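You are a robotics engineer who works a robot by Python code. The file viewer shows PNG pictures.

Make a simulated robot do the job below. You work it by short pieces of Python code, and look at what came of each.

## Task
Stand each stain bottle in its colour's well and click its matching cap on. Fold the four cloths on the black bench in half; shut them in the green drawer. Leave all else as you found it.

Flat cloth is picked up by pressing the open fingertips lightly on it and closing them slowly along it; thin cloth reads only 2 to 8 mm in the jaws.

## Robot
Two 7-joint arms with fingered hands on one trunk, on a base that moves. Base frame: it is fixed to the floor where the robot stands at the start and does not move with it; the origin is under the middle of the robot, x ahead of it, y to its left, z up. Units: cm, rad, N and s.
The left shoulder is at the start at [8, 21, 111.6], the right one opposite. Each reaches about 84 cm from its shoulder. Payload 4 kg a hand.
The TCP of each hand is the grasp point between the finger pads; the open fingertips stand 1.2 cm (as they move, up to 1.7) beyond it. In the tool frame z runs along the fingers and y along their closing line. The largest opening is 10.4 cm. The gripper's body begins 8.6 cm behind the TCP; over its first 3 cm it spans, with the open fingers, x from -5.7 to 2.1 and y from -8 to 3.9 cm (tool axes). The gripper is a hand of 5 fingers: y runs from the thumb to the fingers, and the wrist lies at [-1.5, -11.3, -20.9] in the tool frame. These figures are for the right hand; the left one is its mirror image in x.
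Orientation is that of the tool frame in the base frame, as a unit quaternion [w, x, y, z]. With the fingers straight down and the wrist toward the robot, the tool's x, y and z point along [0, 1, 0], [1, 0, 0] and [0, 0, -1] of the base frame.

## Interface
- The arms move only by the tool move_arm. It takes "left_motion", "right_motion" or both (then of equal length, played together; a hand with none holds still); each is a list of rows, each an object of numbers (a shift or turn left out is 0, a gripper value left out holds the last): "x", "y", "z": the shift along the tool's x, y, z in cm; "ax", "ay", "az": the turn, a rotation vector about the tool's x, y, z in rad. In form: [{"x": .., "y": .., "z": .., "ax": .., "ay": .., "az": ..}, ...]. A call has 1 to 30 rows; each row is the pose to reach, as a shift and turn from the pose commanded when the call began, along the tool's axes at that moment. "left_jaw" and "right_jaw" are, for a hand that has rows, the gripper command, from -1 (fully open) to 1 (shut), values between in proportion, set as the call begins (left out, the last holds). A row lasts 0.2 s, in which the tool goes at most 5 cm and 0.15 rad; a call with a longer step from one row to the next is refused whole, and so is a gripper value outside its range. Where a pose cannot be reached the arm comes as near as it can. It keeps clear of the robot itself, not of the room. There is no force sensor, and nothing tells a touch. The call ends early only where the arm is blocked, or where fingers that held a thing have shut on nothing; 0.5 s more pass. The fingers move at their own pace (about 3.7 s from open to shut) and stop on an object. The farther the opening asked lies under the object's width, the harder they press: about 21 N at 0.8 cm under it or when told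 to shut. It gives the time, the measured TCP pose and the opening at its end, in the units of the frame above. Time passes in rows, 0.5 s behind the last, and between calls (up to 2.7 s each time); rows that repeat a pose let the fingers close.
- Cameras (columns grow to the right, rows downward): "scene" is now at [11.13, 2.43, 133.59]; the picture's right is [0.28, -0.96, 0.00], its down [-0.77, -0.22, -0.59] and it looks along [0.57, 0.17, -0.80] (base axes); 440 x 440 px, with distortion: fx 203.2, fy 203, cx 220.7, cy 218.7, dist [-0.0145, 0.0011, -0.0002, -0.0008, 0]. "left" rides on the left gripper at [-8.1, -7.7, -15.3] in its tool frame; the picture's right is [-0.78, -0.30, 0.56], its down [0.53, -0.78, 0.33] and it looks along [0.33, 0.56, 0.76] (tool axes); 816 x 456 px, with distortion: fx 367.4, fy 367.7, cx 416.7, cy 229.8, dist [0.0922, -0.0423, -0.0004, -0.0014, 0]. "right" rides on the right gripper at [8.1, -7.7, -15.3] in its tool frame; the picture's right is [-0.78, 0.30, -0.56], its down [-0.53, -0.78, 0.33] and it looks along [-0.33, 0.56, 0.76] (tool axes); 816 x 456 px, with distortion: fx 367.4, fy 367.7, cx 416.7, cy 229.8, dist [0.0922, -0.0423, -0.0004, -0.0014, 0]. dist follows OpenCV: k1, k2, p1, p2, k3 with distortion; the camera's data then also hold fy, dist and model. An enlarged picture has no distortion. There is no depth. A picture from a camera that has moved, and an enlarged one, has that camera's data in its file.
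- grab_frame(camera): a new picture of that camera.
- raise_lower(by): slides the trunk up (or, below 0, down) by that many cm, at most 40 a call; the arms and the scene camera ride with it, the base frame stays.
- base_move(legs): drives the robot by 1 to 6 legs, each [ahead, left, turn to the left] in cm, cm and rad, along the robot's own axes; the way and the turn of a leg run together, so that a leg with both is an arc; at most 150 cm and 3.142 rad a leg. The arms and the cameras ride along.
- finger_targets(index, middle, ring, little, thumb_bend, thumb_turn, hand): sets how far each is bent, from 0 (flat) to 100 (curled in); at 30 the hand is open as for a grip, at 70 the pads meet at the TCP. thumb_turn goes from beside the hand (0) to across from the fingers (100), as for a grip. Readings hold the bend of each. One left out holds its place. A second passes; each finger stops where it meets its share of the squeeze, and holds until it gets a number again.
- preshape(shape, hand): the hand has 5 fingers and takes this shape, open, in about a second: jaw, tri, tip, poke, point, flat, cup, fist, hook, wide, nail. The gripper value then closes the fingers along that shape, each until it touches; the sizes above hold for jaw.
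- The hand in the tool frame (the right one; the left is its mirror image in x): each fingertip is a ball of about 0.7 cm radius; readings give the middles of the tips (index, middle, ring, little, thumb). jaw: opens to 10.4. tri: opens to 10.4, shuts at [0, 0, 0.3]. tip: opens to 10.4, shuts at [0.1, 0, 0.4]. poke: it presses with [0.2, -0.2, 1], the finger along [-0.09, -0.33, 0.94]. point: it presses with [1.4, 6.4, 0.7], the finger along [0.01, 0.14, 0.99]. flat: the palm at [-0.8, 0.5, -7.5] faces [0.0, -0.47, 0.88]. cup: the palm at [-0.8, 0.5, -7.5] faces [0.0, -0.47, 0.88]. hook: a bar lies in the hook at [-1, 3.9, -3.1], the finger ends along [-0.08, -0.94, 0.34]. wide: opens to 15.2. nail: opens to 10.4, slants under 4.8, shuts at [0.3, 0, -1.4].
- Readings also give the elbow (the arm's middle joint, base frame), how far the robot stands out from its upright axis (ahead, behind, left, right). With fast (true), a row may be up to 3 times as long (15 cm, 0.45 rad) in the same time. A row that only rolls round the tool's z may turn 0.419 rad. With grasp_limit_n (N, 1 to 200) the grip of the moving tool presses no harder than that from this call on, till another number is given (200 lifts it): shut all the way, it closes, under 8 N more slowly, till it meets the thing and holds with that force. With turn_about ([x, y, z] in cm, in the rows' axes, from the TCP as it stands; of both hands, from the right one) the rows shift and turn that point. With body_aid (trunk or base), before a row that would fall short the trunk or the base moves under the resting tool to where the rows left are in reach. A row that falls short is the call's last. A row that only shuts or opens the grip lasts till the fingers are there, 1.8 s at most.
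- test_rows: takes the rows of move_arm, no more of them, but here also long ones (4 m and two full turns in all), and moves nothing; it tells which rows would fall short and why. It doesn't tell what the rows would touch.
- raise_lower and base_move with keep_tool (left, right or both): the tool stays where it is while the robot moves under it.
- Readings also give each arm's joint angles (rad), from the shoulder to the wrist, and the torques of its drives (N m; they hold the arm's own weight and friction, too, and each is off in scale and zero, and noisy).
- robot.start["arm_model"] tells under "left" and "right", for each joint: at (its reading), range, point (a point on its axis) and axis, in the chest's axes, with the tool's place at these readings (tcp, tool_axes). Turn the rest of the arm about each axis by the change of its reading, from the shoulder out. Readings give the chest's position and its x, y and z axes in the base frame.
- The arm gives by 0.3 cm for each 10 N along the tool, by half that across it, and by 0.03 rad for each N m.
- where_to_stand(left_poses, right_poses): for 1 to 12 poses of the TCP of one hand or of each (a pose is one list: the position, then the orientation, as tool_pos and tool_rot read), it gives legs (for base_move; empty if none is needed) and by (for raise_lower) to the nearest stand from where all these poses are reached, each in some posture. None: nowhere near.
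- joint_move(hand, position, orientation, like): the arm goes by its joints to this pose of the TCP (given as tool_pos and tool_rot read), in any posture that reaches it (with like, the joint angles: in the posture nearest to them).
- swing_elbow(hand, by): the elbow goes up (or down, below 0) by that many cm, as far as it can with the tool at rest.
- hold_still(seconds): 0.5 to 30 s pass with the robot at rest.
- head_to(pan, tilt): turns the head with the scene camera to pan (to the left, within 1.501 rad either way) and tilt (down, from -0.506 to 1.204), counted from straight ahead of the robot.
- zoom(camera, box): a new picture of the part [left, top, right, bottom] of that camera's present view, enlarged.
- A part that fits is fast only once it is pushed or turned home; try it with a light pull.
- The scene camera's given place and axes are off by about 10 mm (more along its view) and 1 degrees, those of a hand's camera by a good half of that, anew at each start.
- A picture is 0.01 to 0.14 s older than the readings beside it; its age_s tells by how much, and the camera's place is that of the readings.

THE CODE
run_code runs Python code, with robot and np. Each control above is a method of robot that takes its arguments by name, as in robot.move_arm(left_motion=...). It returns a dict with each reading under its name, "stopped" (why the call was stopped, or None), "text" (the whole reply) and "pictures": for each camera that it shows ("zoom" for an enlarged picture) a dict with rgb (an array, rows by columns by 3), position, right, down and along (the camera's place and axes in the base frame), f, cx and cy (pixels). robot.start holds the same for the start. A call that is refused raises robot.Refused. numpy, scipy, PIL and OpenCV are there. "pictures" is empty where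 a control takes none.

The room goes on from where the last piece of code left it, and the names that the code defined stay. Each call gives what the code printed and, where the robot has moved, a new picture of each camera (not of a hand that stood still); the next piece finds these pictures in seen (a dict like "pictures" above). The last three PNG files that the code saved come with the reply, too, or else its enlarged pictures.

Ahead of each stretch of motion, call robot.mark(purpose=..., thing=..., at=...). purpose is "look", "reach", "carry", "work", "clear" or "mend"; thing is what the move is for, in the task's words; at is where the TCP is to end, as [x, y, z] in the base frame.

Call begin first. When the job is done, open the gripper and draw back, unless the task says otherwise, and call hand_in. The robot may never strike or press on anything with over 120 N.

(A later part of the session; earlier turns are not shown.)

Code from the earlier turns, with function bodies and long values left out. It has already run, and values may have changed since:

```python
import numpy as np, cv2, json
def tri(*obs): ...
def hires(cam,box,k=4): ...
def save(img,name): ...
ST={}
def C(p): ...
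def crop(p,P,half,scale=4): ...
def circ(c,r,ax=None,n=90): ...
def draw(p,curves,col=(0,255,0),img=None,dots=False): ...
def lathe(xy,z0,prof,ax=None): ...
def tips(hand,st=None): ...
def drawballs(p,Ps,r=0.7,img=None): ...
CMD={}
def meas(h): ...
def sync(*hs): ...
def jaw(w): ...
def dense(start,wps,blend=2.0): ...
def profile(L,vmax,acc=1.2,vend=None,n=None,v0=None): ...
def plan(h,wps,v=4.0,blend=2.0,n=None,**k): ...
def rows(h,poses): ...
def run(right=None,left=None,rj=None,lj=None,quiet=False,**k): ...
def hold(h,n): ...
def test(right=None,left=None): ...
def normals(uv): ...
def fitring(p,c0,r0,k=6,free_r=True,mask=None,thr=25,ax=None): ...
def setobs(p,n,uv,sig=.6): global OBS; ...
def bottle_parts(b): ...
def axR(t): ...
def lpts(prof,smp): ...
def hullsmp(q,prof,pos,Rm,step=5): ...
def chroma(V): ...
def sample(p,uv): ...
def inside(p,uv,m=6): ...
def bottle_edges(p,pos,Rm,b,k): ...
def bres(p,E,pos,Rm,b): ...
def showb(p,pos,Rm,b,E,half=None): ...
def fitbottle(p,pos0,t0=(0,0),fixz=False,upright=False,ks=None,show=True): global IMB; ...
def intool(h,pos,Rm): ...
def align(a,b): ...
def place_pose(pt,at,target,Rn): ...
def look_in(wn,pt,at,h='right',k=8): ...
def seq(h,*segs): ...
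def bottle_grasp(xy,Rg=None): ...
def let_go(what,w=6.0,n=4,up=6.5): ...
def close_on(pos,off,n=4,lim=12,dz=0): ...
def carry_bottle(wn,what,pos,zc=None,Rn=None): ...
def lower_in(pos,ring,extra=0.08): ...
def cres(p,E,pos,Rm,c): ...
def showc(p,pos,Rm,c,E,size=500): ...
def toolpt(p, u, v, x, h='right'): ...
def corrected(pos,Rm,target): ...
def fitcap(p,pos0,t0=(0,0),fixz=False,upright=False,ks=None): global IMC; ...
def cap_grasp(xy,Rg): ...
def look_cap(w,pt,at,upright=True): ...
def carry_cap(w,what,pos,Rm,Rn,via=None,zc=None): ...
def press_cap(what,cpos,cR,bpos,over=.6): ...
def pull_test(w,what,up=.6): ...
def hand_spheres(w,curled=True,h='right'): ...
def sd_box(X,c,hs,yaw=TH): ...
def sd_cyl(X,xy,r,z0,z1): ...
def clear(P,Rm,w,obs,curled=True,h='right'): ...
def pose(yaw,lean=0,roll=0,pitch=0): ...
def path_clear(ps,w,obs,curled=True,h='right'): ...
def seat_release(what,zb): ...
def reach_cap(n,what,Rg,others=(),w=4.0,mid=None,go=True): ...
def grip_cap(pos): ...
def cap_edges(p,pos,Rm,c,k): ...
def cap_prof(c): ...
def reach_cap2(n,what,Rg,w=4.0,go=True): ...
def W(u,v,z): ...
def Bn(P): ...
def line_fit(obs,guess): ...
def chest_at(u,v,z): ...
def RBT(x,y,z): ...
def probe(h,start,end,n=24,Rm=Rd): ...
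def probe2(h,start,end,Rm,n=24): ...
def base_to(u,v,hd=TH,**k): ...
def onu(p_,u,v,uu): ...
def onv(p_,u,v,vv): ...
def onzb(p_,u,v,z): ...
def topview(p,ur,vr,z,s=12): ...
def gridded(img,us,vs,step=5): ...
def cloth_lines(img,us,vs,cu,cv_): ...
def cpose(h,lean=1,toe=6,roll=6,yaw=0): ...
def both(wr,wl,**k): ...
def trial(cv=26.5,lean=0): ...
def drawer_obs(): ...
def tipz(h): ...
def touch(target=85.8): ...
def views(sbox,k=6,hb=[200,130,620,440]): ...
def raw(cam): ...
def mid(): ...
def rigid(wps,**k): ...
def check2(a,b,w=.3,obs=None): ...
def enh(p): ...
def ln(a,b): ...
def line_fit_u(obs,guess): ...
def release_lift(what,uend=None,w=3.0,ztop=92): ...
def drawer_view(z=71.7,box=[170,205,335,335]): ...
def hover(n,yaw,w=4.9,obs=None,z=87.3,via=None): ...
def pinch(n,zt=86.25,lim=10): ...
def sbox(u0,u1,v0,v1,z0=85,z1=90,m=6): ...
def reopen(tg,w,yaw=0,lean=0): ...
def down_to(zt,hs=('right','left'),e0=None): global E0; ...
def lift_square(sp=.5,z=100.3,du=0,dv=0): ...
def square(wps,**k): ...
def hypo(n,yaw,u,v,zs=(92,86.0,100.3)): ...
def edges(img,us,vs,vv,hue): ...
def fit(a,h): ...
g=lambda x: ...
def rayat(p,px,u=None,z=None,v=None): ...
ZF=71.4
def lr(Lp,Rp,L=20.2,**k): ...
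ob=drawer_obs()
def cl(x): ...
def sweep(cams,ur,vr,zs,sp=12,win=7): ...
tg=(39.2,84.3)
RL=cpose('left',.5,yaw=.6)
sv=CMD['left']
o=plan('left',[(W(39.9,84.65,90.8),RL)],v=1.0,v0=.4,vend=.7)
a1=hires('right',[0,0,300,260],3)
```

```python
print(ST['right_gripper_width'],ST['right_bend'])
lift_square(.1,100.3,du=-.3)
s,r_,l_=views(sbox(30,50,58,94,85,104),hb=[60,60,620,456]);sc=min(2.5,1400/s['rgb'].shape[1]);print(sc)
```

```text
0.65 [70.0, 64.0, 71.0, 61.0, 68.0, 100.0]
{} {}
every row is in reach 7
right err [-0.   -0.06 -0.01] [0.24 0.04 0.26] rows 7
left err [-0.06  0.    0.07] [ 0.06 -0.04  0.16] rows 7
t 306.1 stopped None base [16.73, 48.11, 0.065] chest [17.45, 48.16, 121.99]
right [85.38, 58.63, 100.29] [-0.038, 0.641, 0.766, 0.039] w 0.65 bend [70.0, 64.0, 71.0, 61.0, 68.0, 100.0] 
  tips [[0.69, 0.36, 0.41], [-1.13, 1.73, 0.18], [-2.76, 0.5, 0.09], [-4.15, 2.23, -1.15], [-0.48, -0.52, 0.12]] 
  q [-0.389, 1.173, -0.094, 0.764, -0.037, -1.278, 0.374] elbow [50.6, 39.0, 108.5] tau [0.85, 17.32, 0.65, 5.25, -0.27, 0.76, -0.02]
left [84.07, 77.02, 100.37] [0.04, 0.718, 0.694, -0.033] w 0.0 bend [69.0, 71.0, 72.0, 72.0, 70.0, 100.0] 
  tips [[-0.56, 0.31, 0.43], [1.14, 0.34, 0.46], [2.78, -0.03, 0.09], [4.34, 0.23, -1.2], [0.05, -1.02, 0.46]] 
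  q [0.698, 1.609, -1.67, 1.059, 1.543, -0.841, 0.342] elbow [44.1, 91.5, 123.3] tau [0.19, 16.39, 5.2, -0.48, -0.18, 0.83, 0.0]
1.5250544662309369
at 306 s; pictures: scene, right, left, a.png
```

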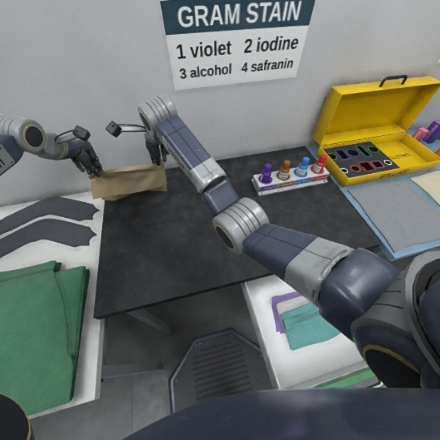

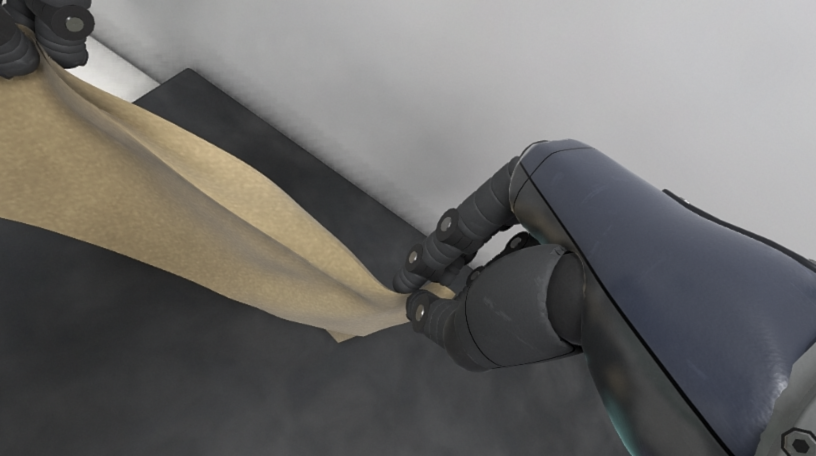

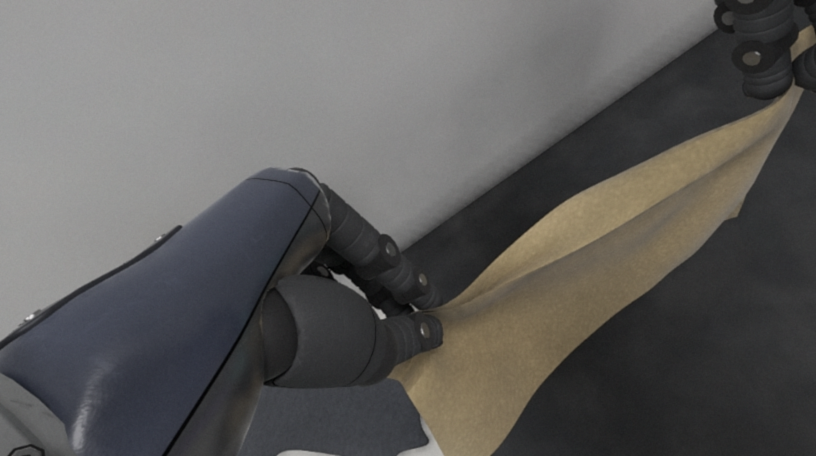

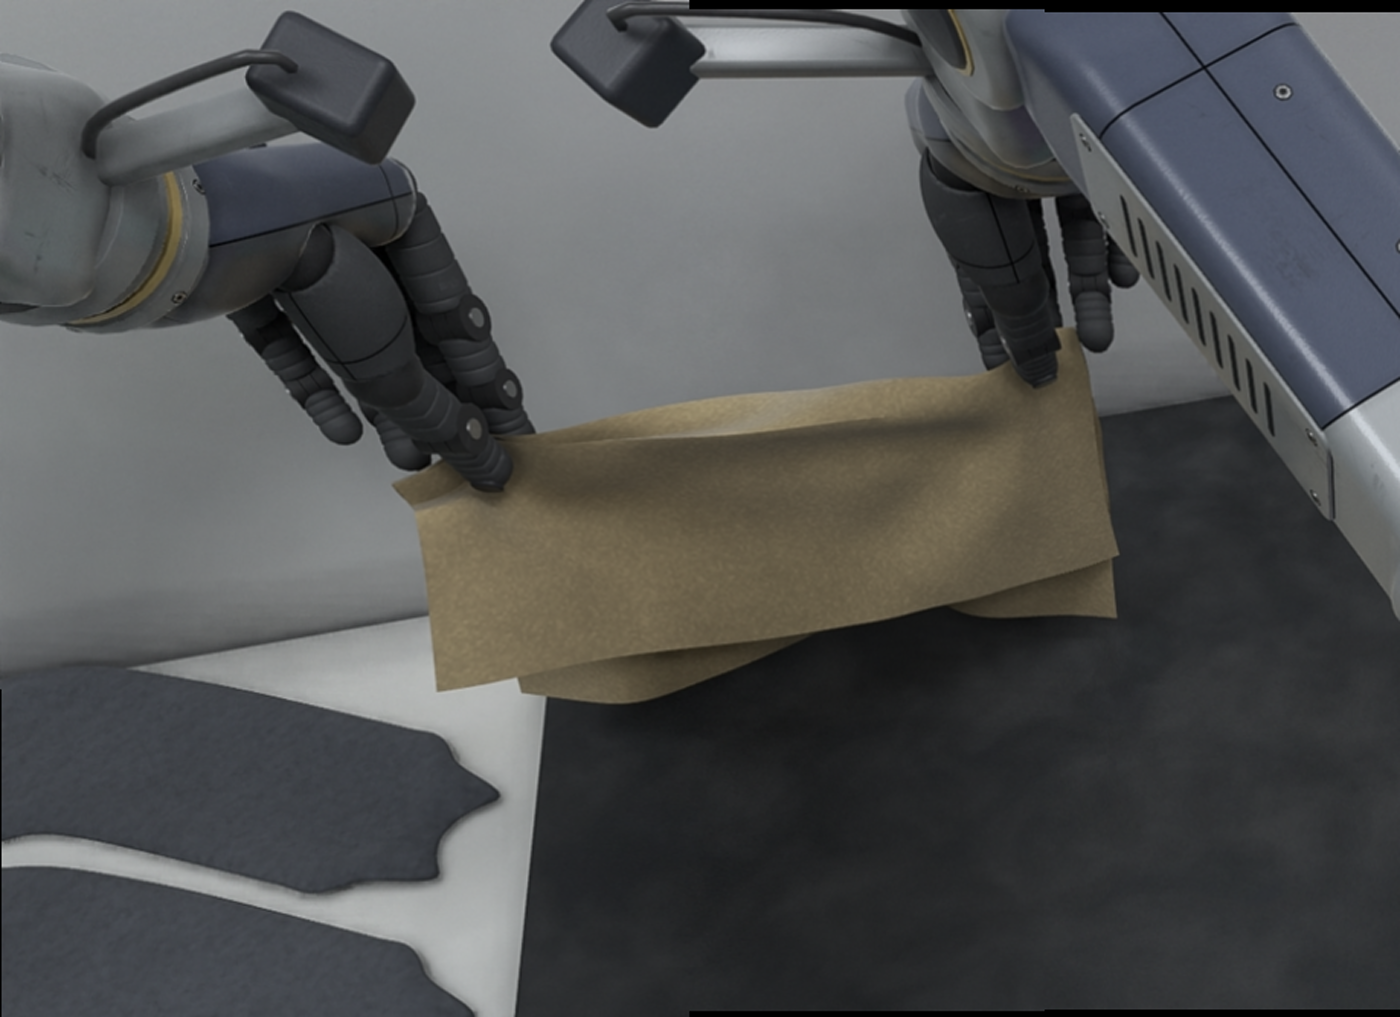

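```python
S0=s;M0=(meas('right')[0]+meas('left')[0])/2;PX0={k:np.array(v)/sc for k,v in dict(nl=(437,691),fl=(522,693),nr=(1119,554),fr=(1117,618)).items()}
robot.mark(purpose='carry',thing='folded tan cloth',at=W(-12,17.5,75).tolist())
m=mid();print(m)
a,b=square([(21,60,100.6)],v=3,blend=5,acc=.6,v0=.5,vend=.5)
c,ok=check2(a,b,.3,ob);assert ok
run(a,b)
s,r_,l_=views(sbox(10,32,42,78,85,104),hb=[60,60,620,456]);sc=min(2.5,1400/s['rgb'].shape[1]);print(sc)
```

```text
[ 39.88  75.52 100.3 ]
{} {}
every row is in reach 13
right err [-0.04 -0.12  0.  ] [-0.09  0.03 -0.15] rows 13
left err [-0.04 -0.04  0.04] [ 0.06 -0.04  0.16] rows 13
t 309.4 stopped None base [16.73, 48.11, 0.065] chest [17.35, 48.08, 121.96]
right [67.56, 41.8, 100.6] [-0.036, 0.644, 0.764, 0.037] w 0.65 bend [70.0, 64.0, 71.0, 61.0, 68.0, 100.0] 
  tips [[0.69, 0.36, 0.41], [-1.13, 1.73, 0.18], [-2.76, 0.5, 0.09], [-4.15, 2.23, -1.15], [-0.48, -0.52, 0.12]] 
  q [-0.188, 0.593, -0.038, 1.909, 0.033, -1.836, 0.171] elbow [41.0, 31.2, 96.0] tau [0.72, 10.6, 0.9, 2.95, -0.06, 0.81, -0.05]
left [66.31, 60.21, 100.64] [0.04, 0.718, 0.694, -0.033] w 0.0 bend [69.0, 71.0, 72.0, 72.0, 70.0, 100.0] 
  tips [[-0.64, 0.32, 0.42], [1.14, 0.34, 0.46], [2.78, -0.03, 0.09], [4.34, 0.23, -1.2], [0.05, -1.02, 0.46]] 
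  q [0.71, 1.756, -1.731, 1.916, 1.065, -1.03, 1.361] elbow [43.5, 91.3, 127.8] tau [0.47, 11.47, 4.95, -0.91, -0.64, 0.19, -0.06]
1.4388489208633093
at 310 s; pictures: scene, right, left, a.png
```

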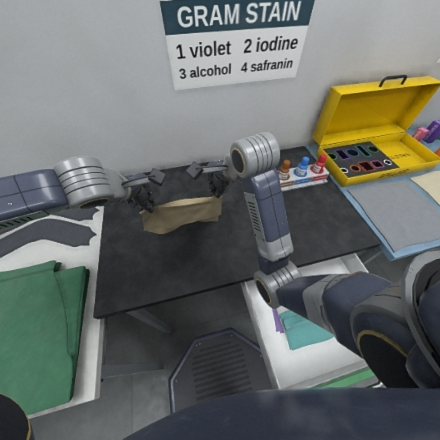

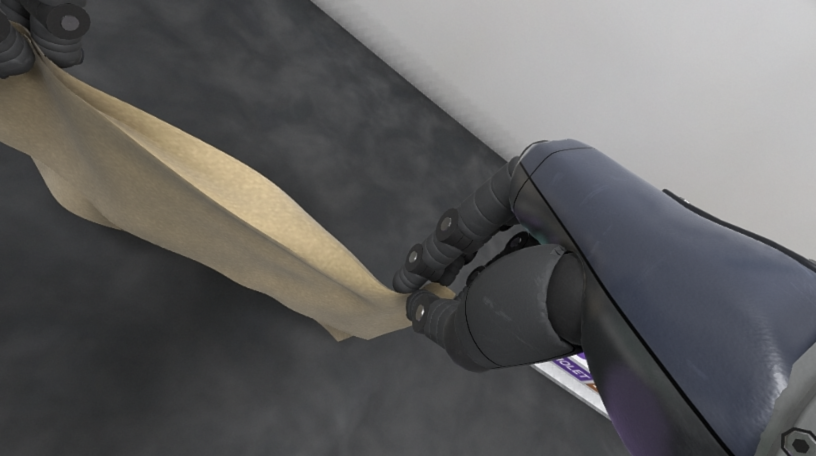

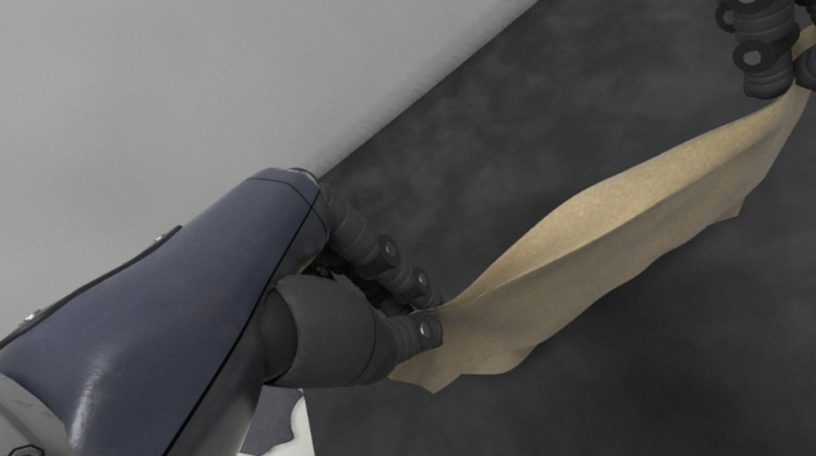

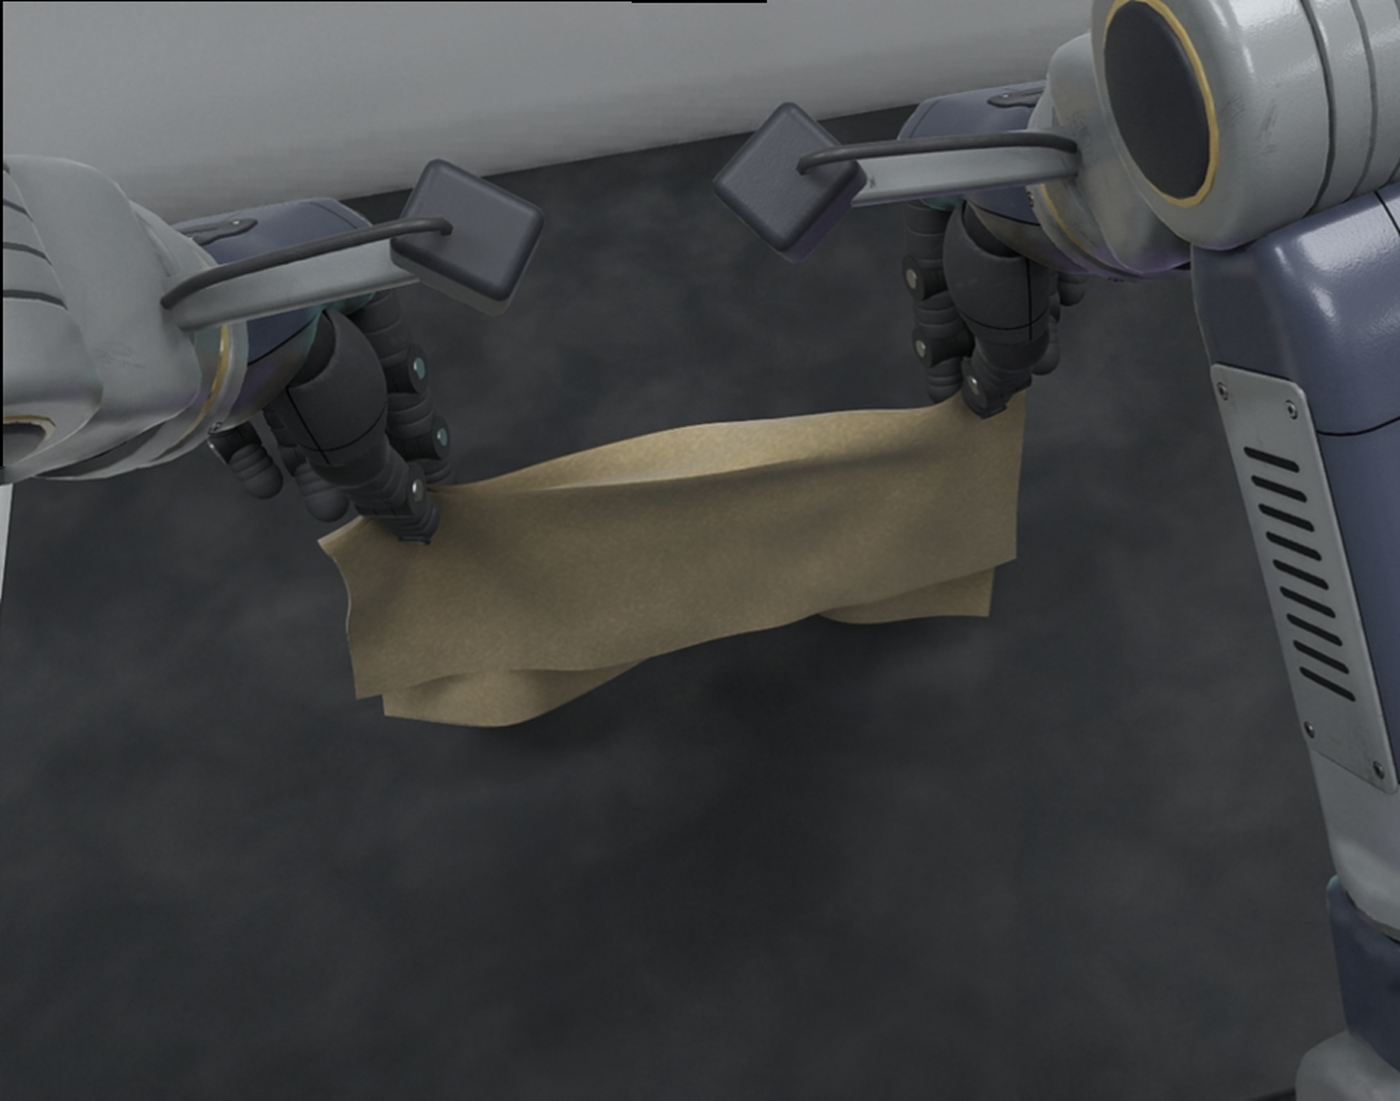

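```python
S1=s;M1=(meas('right')[0]+meas('left')[0])/2
PX1={k:np.array(v)/sc for k,v in dict(nl=(357,698),fl=(385,715),nr=(1016,558),fr=(989,616)).items()}
c0=dict(C(S0));c0['position']=np.array(c0['position'])+M1-M0
for k in PX1:
    P,e=tri((c0,*PX0[k]),(C(S1),*PX1[k]));print(k,Bn(P)-Bn(M1),e)
Lc,Rc=C(raw('left')),C(raw('right'))
for k,obs_ in dict(nl=[(Lc,434,393)],fr=[(Rc,337,341),(Lc,737,217)],nr=[(Rc,369,339)]).items():
    P,e=tri((C(S1),*PX1[k]),*obs_);print(k,'hand cams',Bn(P)-Bn(M1),e)
r=base_to(-57,29)
print(mid(),ST['right_gripper_width'],ST['right_fingertips'][4],ST['left_fingertips'][4])
s,r_,l_=views(sbox(-16,4,10,46,85,104),hb=[60,60,620,456]);sc=min(2.5,1400/s['rgb'].shape[1]);print(sc)
```

```text
nl [-2.88 14.01 -7.99] [0.83 0.83]
fl [ -0.14  13.71 -12.29] [0.01 0.01]
nr [ -0.87 -10.5   -9.63] [0.13 0.13]
fr [ -0.4   -9.54 -13.73] [0.05 0.05]
nl hand cams [-1.49 13.75 -8.95] [0.01 0.01]
fr hand cams [ -0.18  -9.58 -14.07] [0.07 0.01 0.06]
nr hand cams [  0.14 -10.89 -10.82] [0.08 0.08]
base [-56.92  28.93] 0.064 None t 312.8
[ -6.98  28.8  100.56] 0.65 [-0.48, -0.52, 0.12] [0.05, -1.02, 0.46]
1.4629049111807733
at 314 s; pictures: scene, right, left, a.png
```

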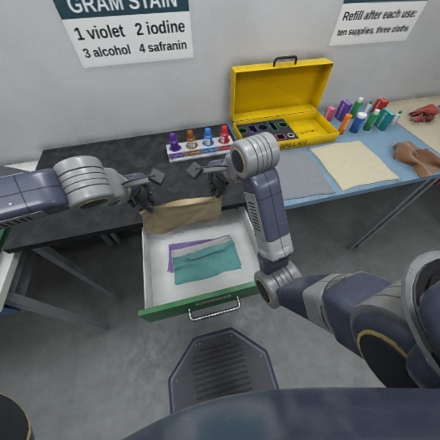

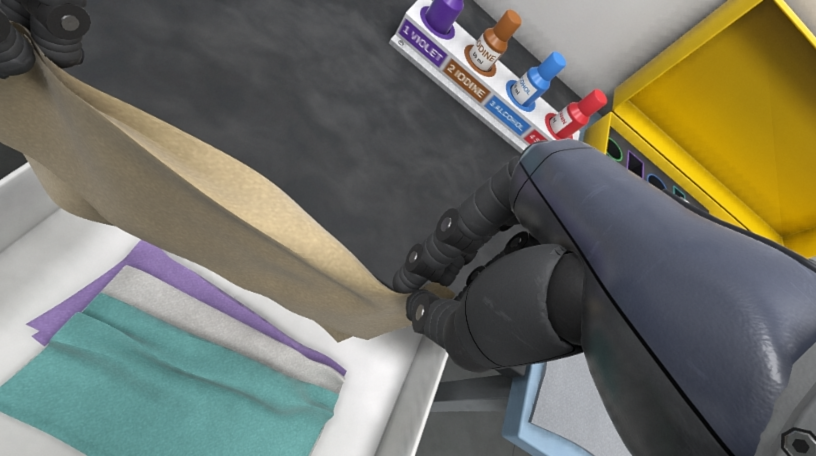

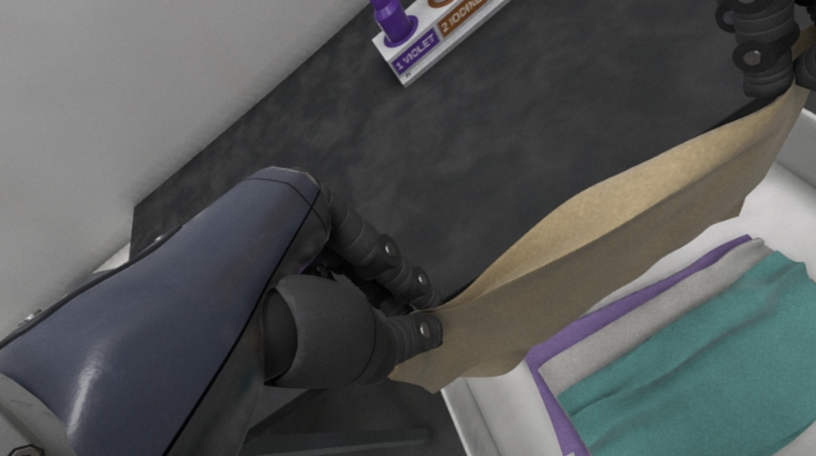

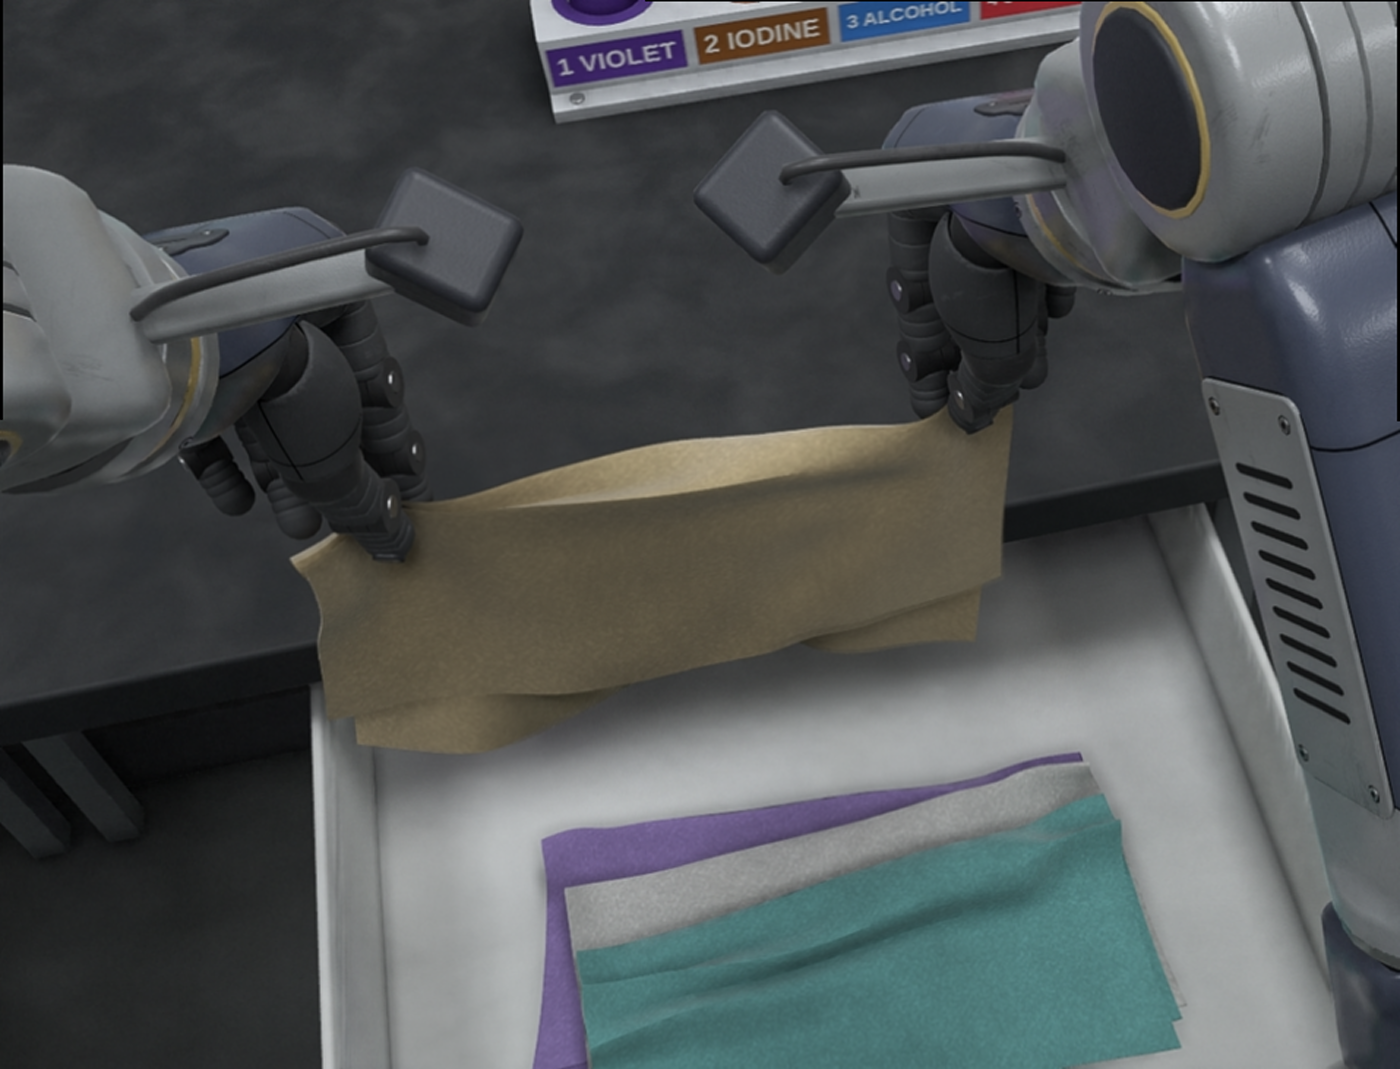

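```python
UH=-23.5;VM=24.9;LT=float(np.linalg.norm(CMD['left'][0]-CMD['right'][0]));print(LT)
a,b=lr([(10.5,27.5),(0.5,20.5),(-1,14.4)],[(10.5,27.8),(0.5,21.3),(-1,15.6)],L=LT,v=3,blend=5,acc=.6,v0=.5,vend=.8)
sv=dict(CMD);CMD['right'],CMD['left']=a[-1],b[-1]
a2,b2=lr([(0,12.5),(3.6,10.0)],[(0,13.9),(3.6,11.3)],L=LT,v=1,blend=1,v0=.8,vend=.4)
CMD.update(sv);a+=a2;b+=b2
c,ok=check2(a,b);assert ok and c>.8
run(a,b)
s,r_,l_=views(sbox(-30,-8,8,44,71,84),hb=[60,60,620,456]);sc=min(2.5,1400/s['rgb'].shape[1]);print(sc)
```

```text
18.41808621980036
{} {'panel': 2.9}
every row is in reach 20
right err [-0.11 -0.02 -0.07] [-0.06 -0.31  0.08] rows 20
left err [-0.09 -0.14 -0.03] [ 0.06 -0.22 -0.16] rows 20
t 319.5 stopped None base [-8.66, 14.78, 0.064] chest [-8.68, 14.77, 121.94]
right [29.07, 4.11, 82.63] [-0.034, 0.642, 0.765, 0.039] w 0.65 bend [70.0, 64.0, 71.0, 61.0, 68.0, 100.0] 
  tips [[0.69, 0.36, 0.41], [-1.13, 1.73, 0.18], [-2.76, 0.5, 0.09], [-4.15, 2.23, -1.15], [-0.48, -0.52, 0.12]] 
  q [-0.15, -0.288, -0.016, 2.112, 0.047, -1.155, 0.084] elbow [-9.8, -8.0, 93.8] tau [0.22, 2.31, 0.44, 5.19, -0.05, 1.03, 0.02]
left [27.84, 22.32, 81.37] [0.041, 0.72, 0.692, -0.032] w 0.0 bend [69.0, 71.0, 72.0, 72.0, 70.0, 100.0] 
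  tips [[-0.64, 0.32, 0.42], [1.14, 0.34, 0.46], [2.78, -0.03, 0.09], [4.34, 0.23, -1.2], [0.05, -1.02, 0.46]] 
  q [0.473, 1.312, -2.32, 2.005, 0.211, -1.175, 2.07] elbow [22.2, 52.5, 115.6] tau [0.32, 9.59, 3.38, 2.6, -0.76, -0.26, 0.03]
1.6908212560386473
at 320 s; pictures: scene, right, left, a.png
```

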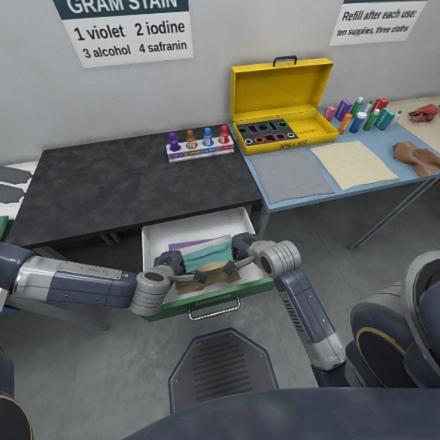

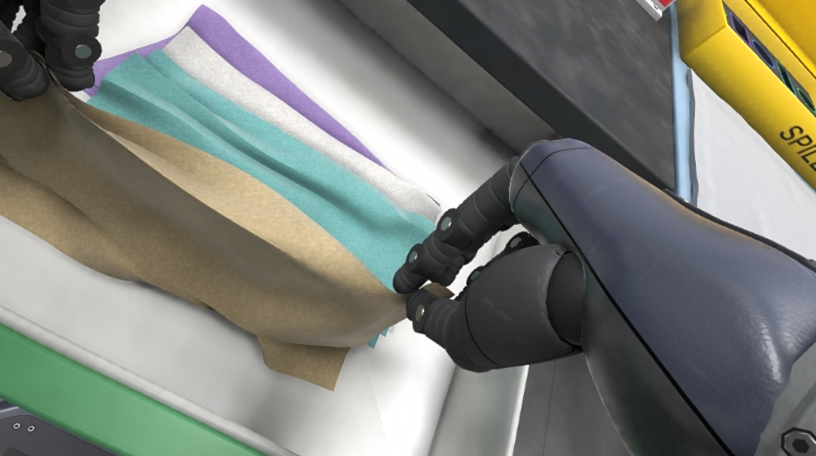

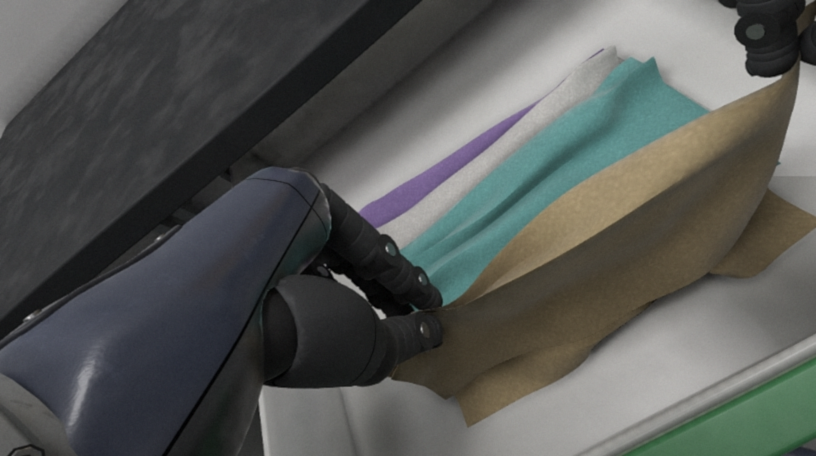

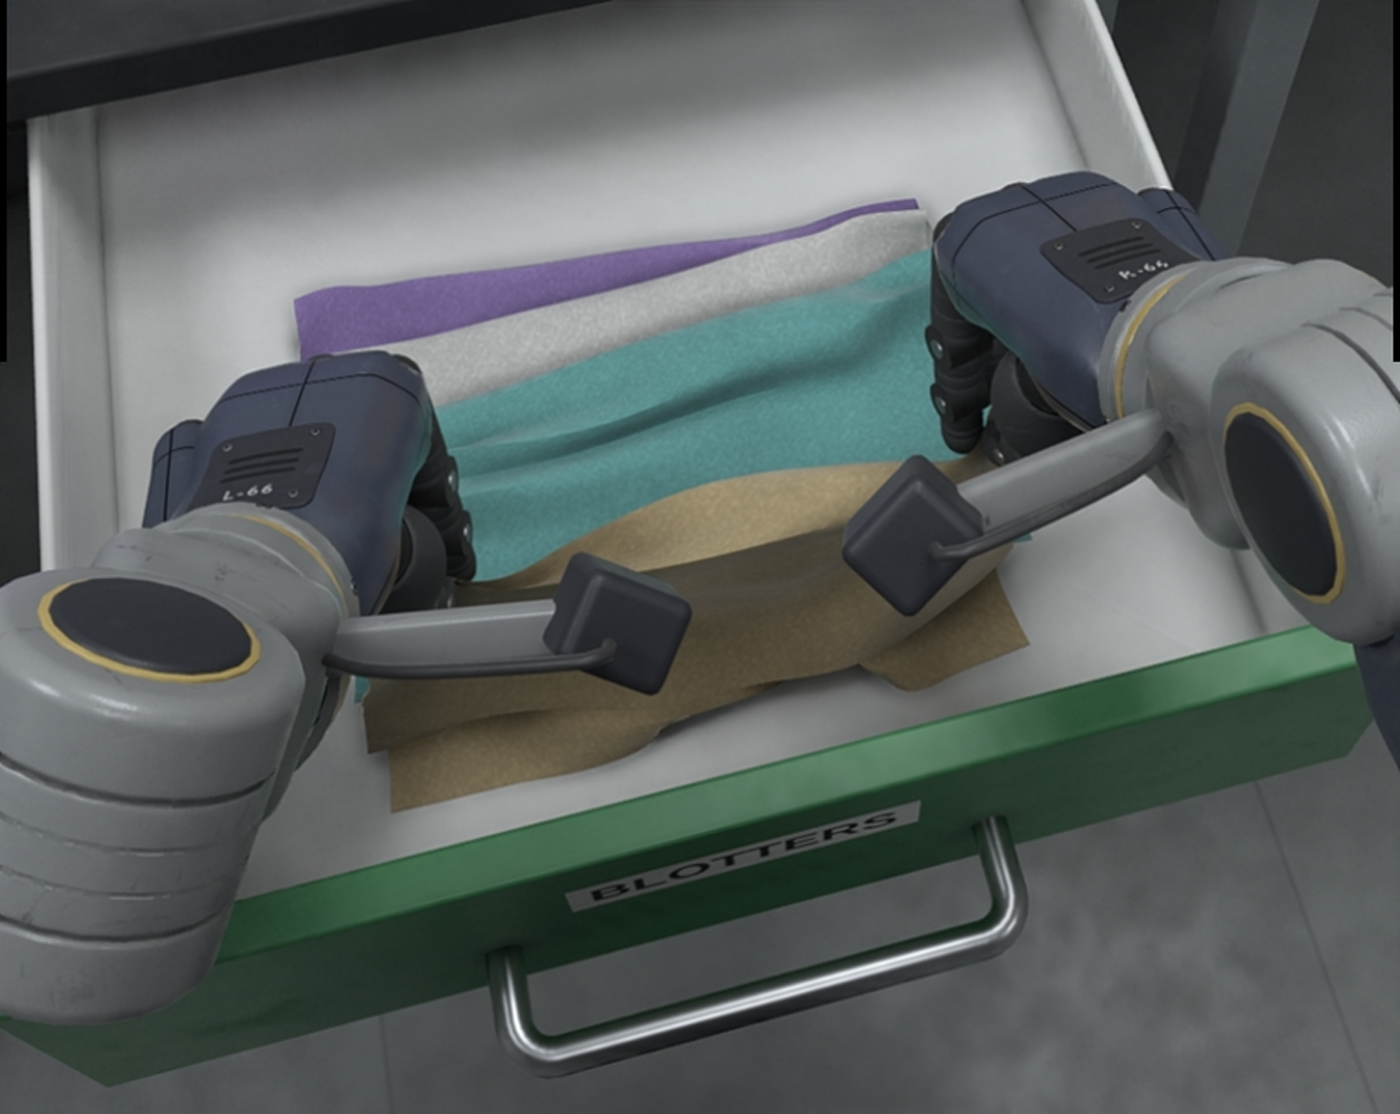

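```python
a1=hires('right',[0,130,440,420],3);a2=hires('left',[400,120,816,450],3)
K1=900/a1['rgb'].shape[0];K2=900/a2['rgb'].shape[0]
save(g(fit(a1['rgb'],900)),'a.png');save(g(fit(a2['rgb'],900)),'b.png')
Lc,Rc=C(raw('left')),C(raw('right'))
for nm,o in dict(fl=[(C(s),392/sc,811/sc),(Lc,469,426)],nl=[(C(s),368/sc,752/sc),(Lc,446,398)],fr=[(C(s),1029/sc,644/sc),(Rc,333,390)]).items():
    P,e=tri(*o);print(nm,Bn(P),e)
print(Bn(meas('left')[0]),Bn(meas('right')[0]))
```

```text
fl [-24.06  37.47  71.44] [0. 0.]
nl [-22.05  37.96  72.05] [0.02 0.02]
fr [-23.79  14.5   71.37] [0.01 0.01]
[-20.    33.96  81.37] [-20.01  15.71  82.63]
at 320 s; pictures: a.png, b.png
```

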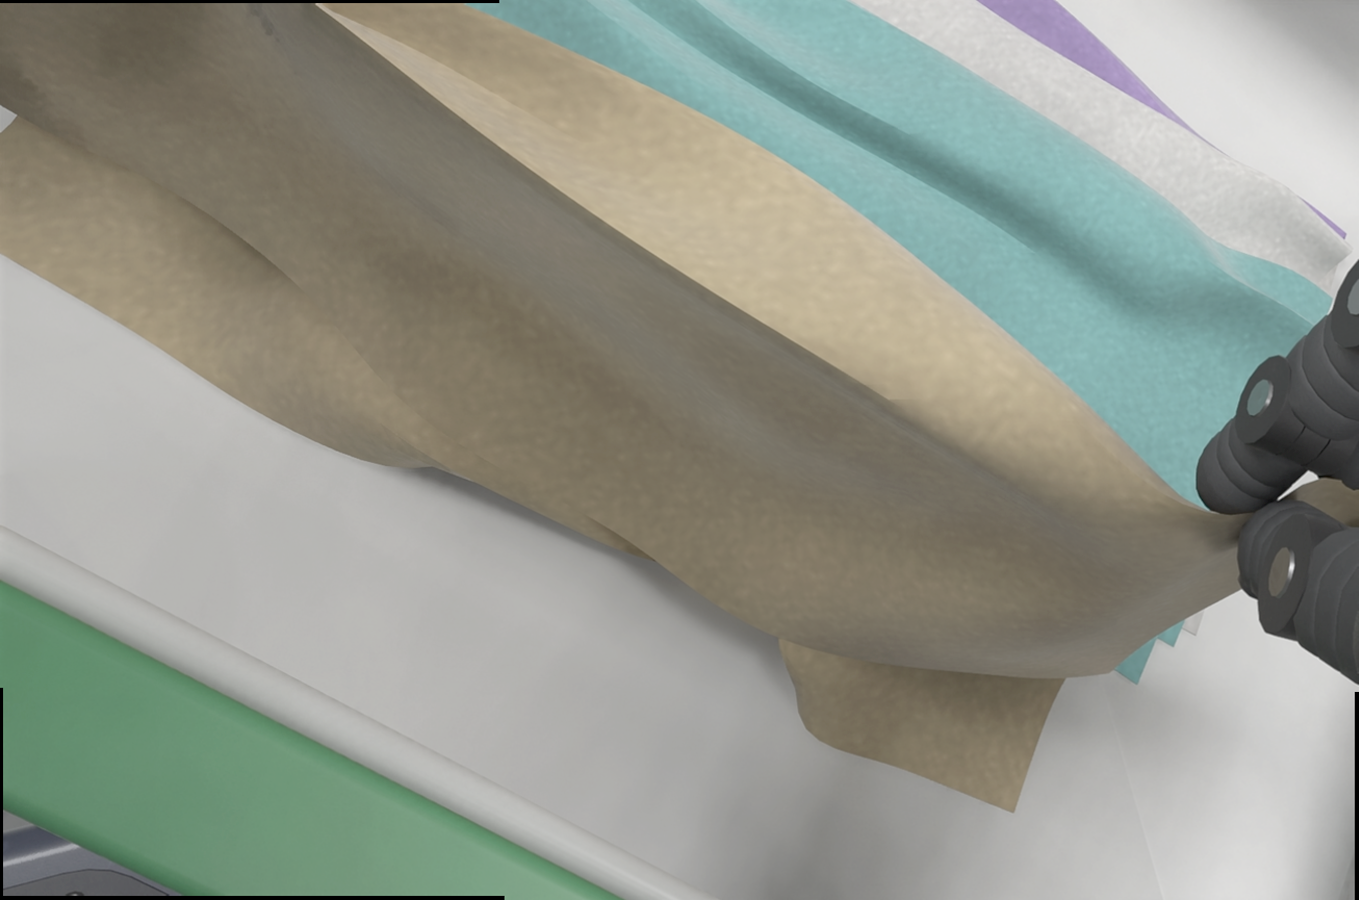

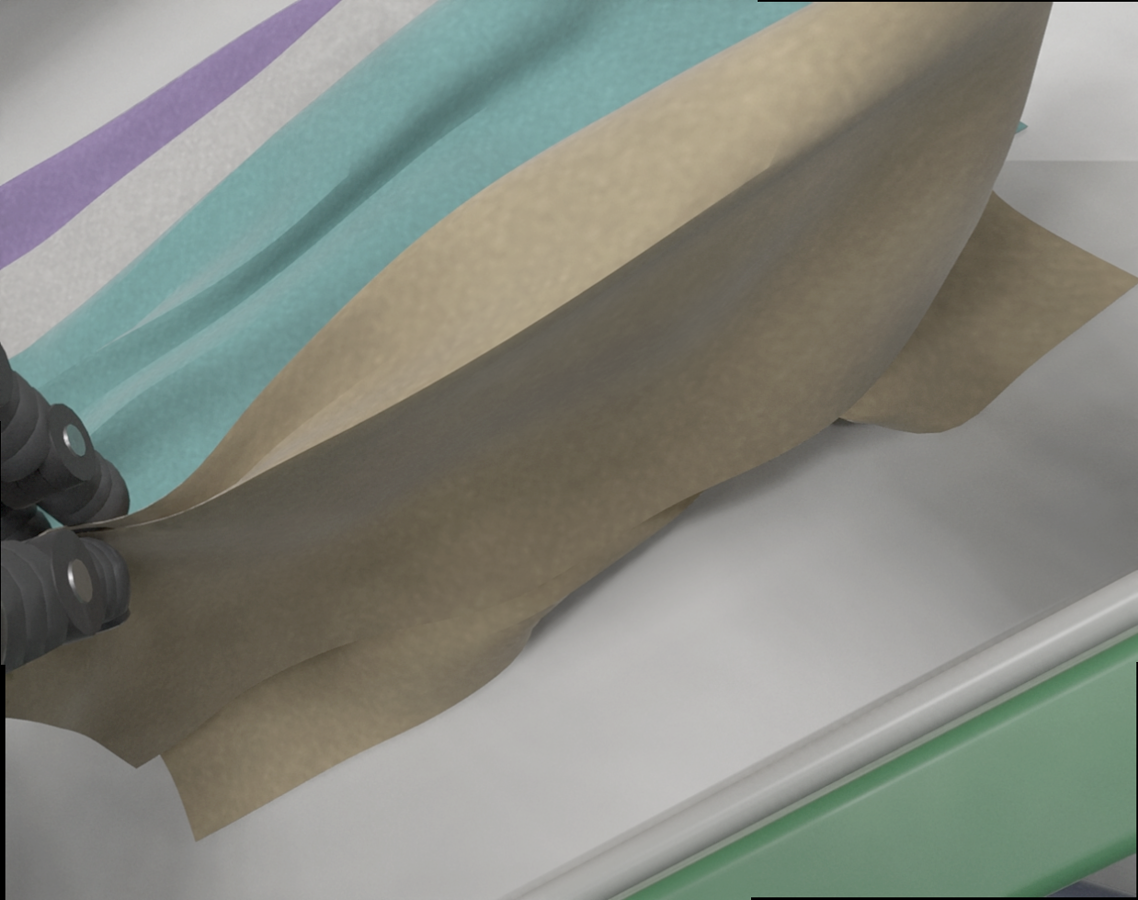

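```python
robot.mark(purpose='mend',thing='folded tan cloth (hem tucked under, trail it out)',at=W(UH+8,VM-LT/2,ZF+11.8).tolist())
a,b=lr([(2.8,13.0),(-1,14.2)],[(2.8,14.3),(-1,15.6)],L=LT,v=1.3,blend=2,v0=.6,vend=.4)
sv=dict(CMD);CMD['right'],CMD['left']=a[-1],b[-1]
a2,b2=lr([(0.5,13.0),(4.5,11.8),(8,10.4)],[(0.5,14.4),(4.5,13.2),(8,11.8)],L=LT,v=1.1,blend=2,v0=.4,vend=.4)
CMD.update(sv);a+=a2;b+=b2
c,ok=check2(a,b);assert ok and c>.8
run(a,b)
s=hires('scene',sbox(-30,-8,8,44,71,84),6);sc=1400/s['rgb'].shape[1];save(cv2.resize(s['rgb'],None,fx=sc,fy=sc,interpolation=cv2.INTER_CUBIC),'c.png')
a1=hires('right',[0,100,440,456],3);a2=hires('left',[400,120,816,456],3)
save(g(fit(a1['rgb'],800)),'a.png');save(g(fit(a2['rgb'],800)),'b.png')
```

```text
{} {}
every row is in reach 16
right err [-0.05  0.03  0.01] [-0.07 -0.14  0.09] rows 16
left err [-0.04 -0.08 -0.04] [ 0.06 -0.22 -0.16] rows 16
t 323.2 stopped None base [-8.66, 14.78, 0.064] chest [-8.64, 14.78, 121.96]
right [33.52, 4.46, 83.21] [-0.035, 0.642, 0.765, 0.038] w 0.65 bend [70.0, 64.0, 71.0, 61.0, 68.0, 100.0] 
  tips [[0.69, 0.36, 0.41], [-1.13, 1.73, 0.18], [-2.76, 0.5, 0.09], [-4.15, 2.23, -1.15], [-0.48, -0.52, 0.12]] 
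  q [-0.138, -0.112, -0.002, 2.004, 0.068, -1.227, 0.063] elbow [-4.8, -6.8, 92.4] tau [0.31, 3.53, 0.12, 5.58, -0.04, 1.01, 0.05]
left [32.28, 22.67, 81.76] [0.041, 0.72, 0.692, -0.032] w 0.0 bend [69.0, 71.0, 72.0, 72.0, 70.0, 100.0] 
  tips [[-0.64, 0.32, 0.42], [1.14, 0.34, 0.46], [2.78, -0.03, 0.09], [4.34, 0.23, -1.2], [0.05, -1.02, 0.46]] 
  q [0.469, 1.379, -2.265, 1.902, 0.314, -1.044, 1.997] elbow [22.6, 52.6, 117.5] tau [-0.26, 10.44, 4.15, 2.3, -0.72, -0.4, 0.04]
at 323 s; pictures: scene, right, left, c.png, a.png, b.png
```

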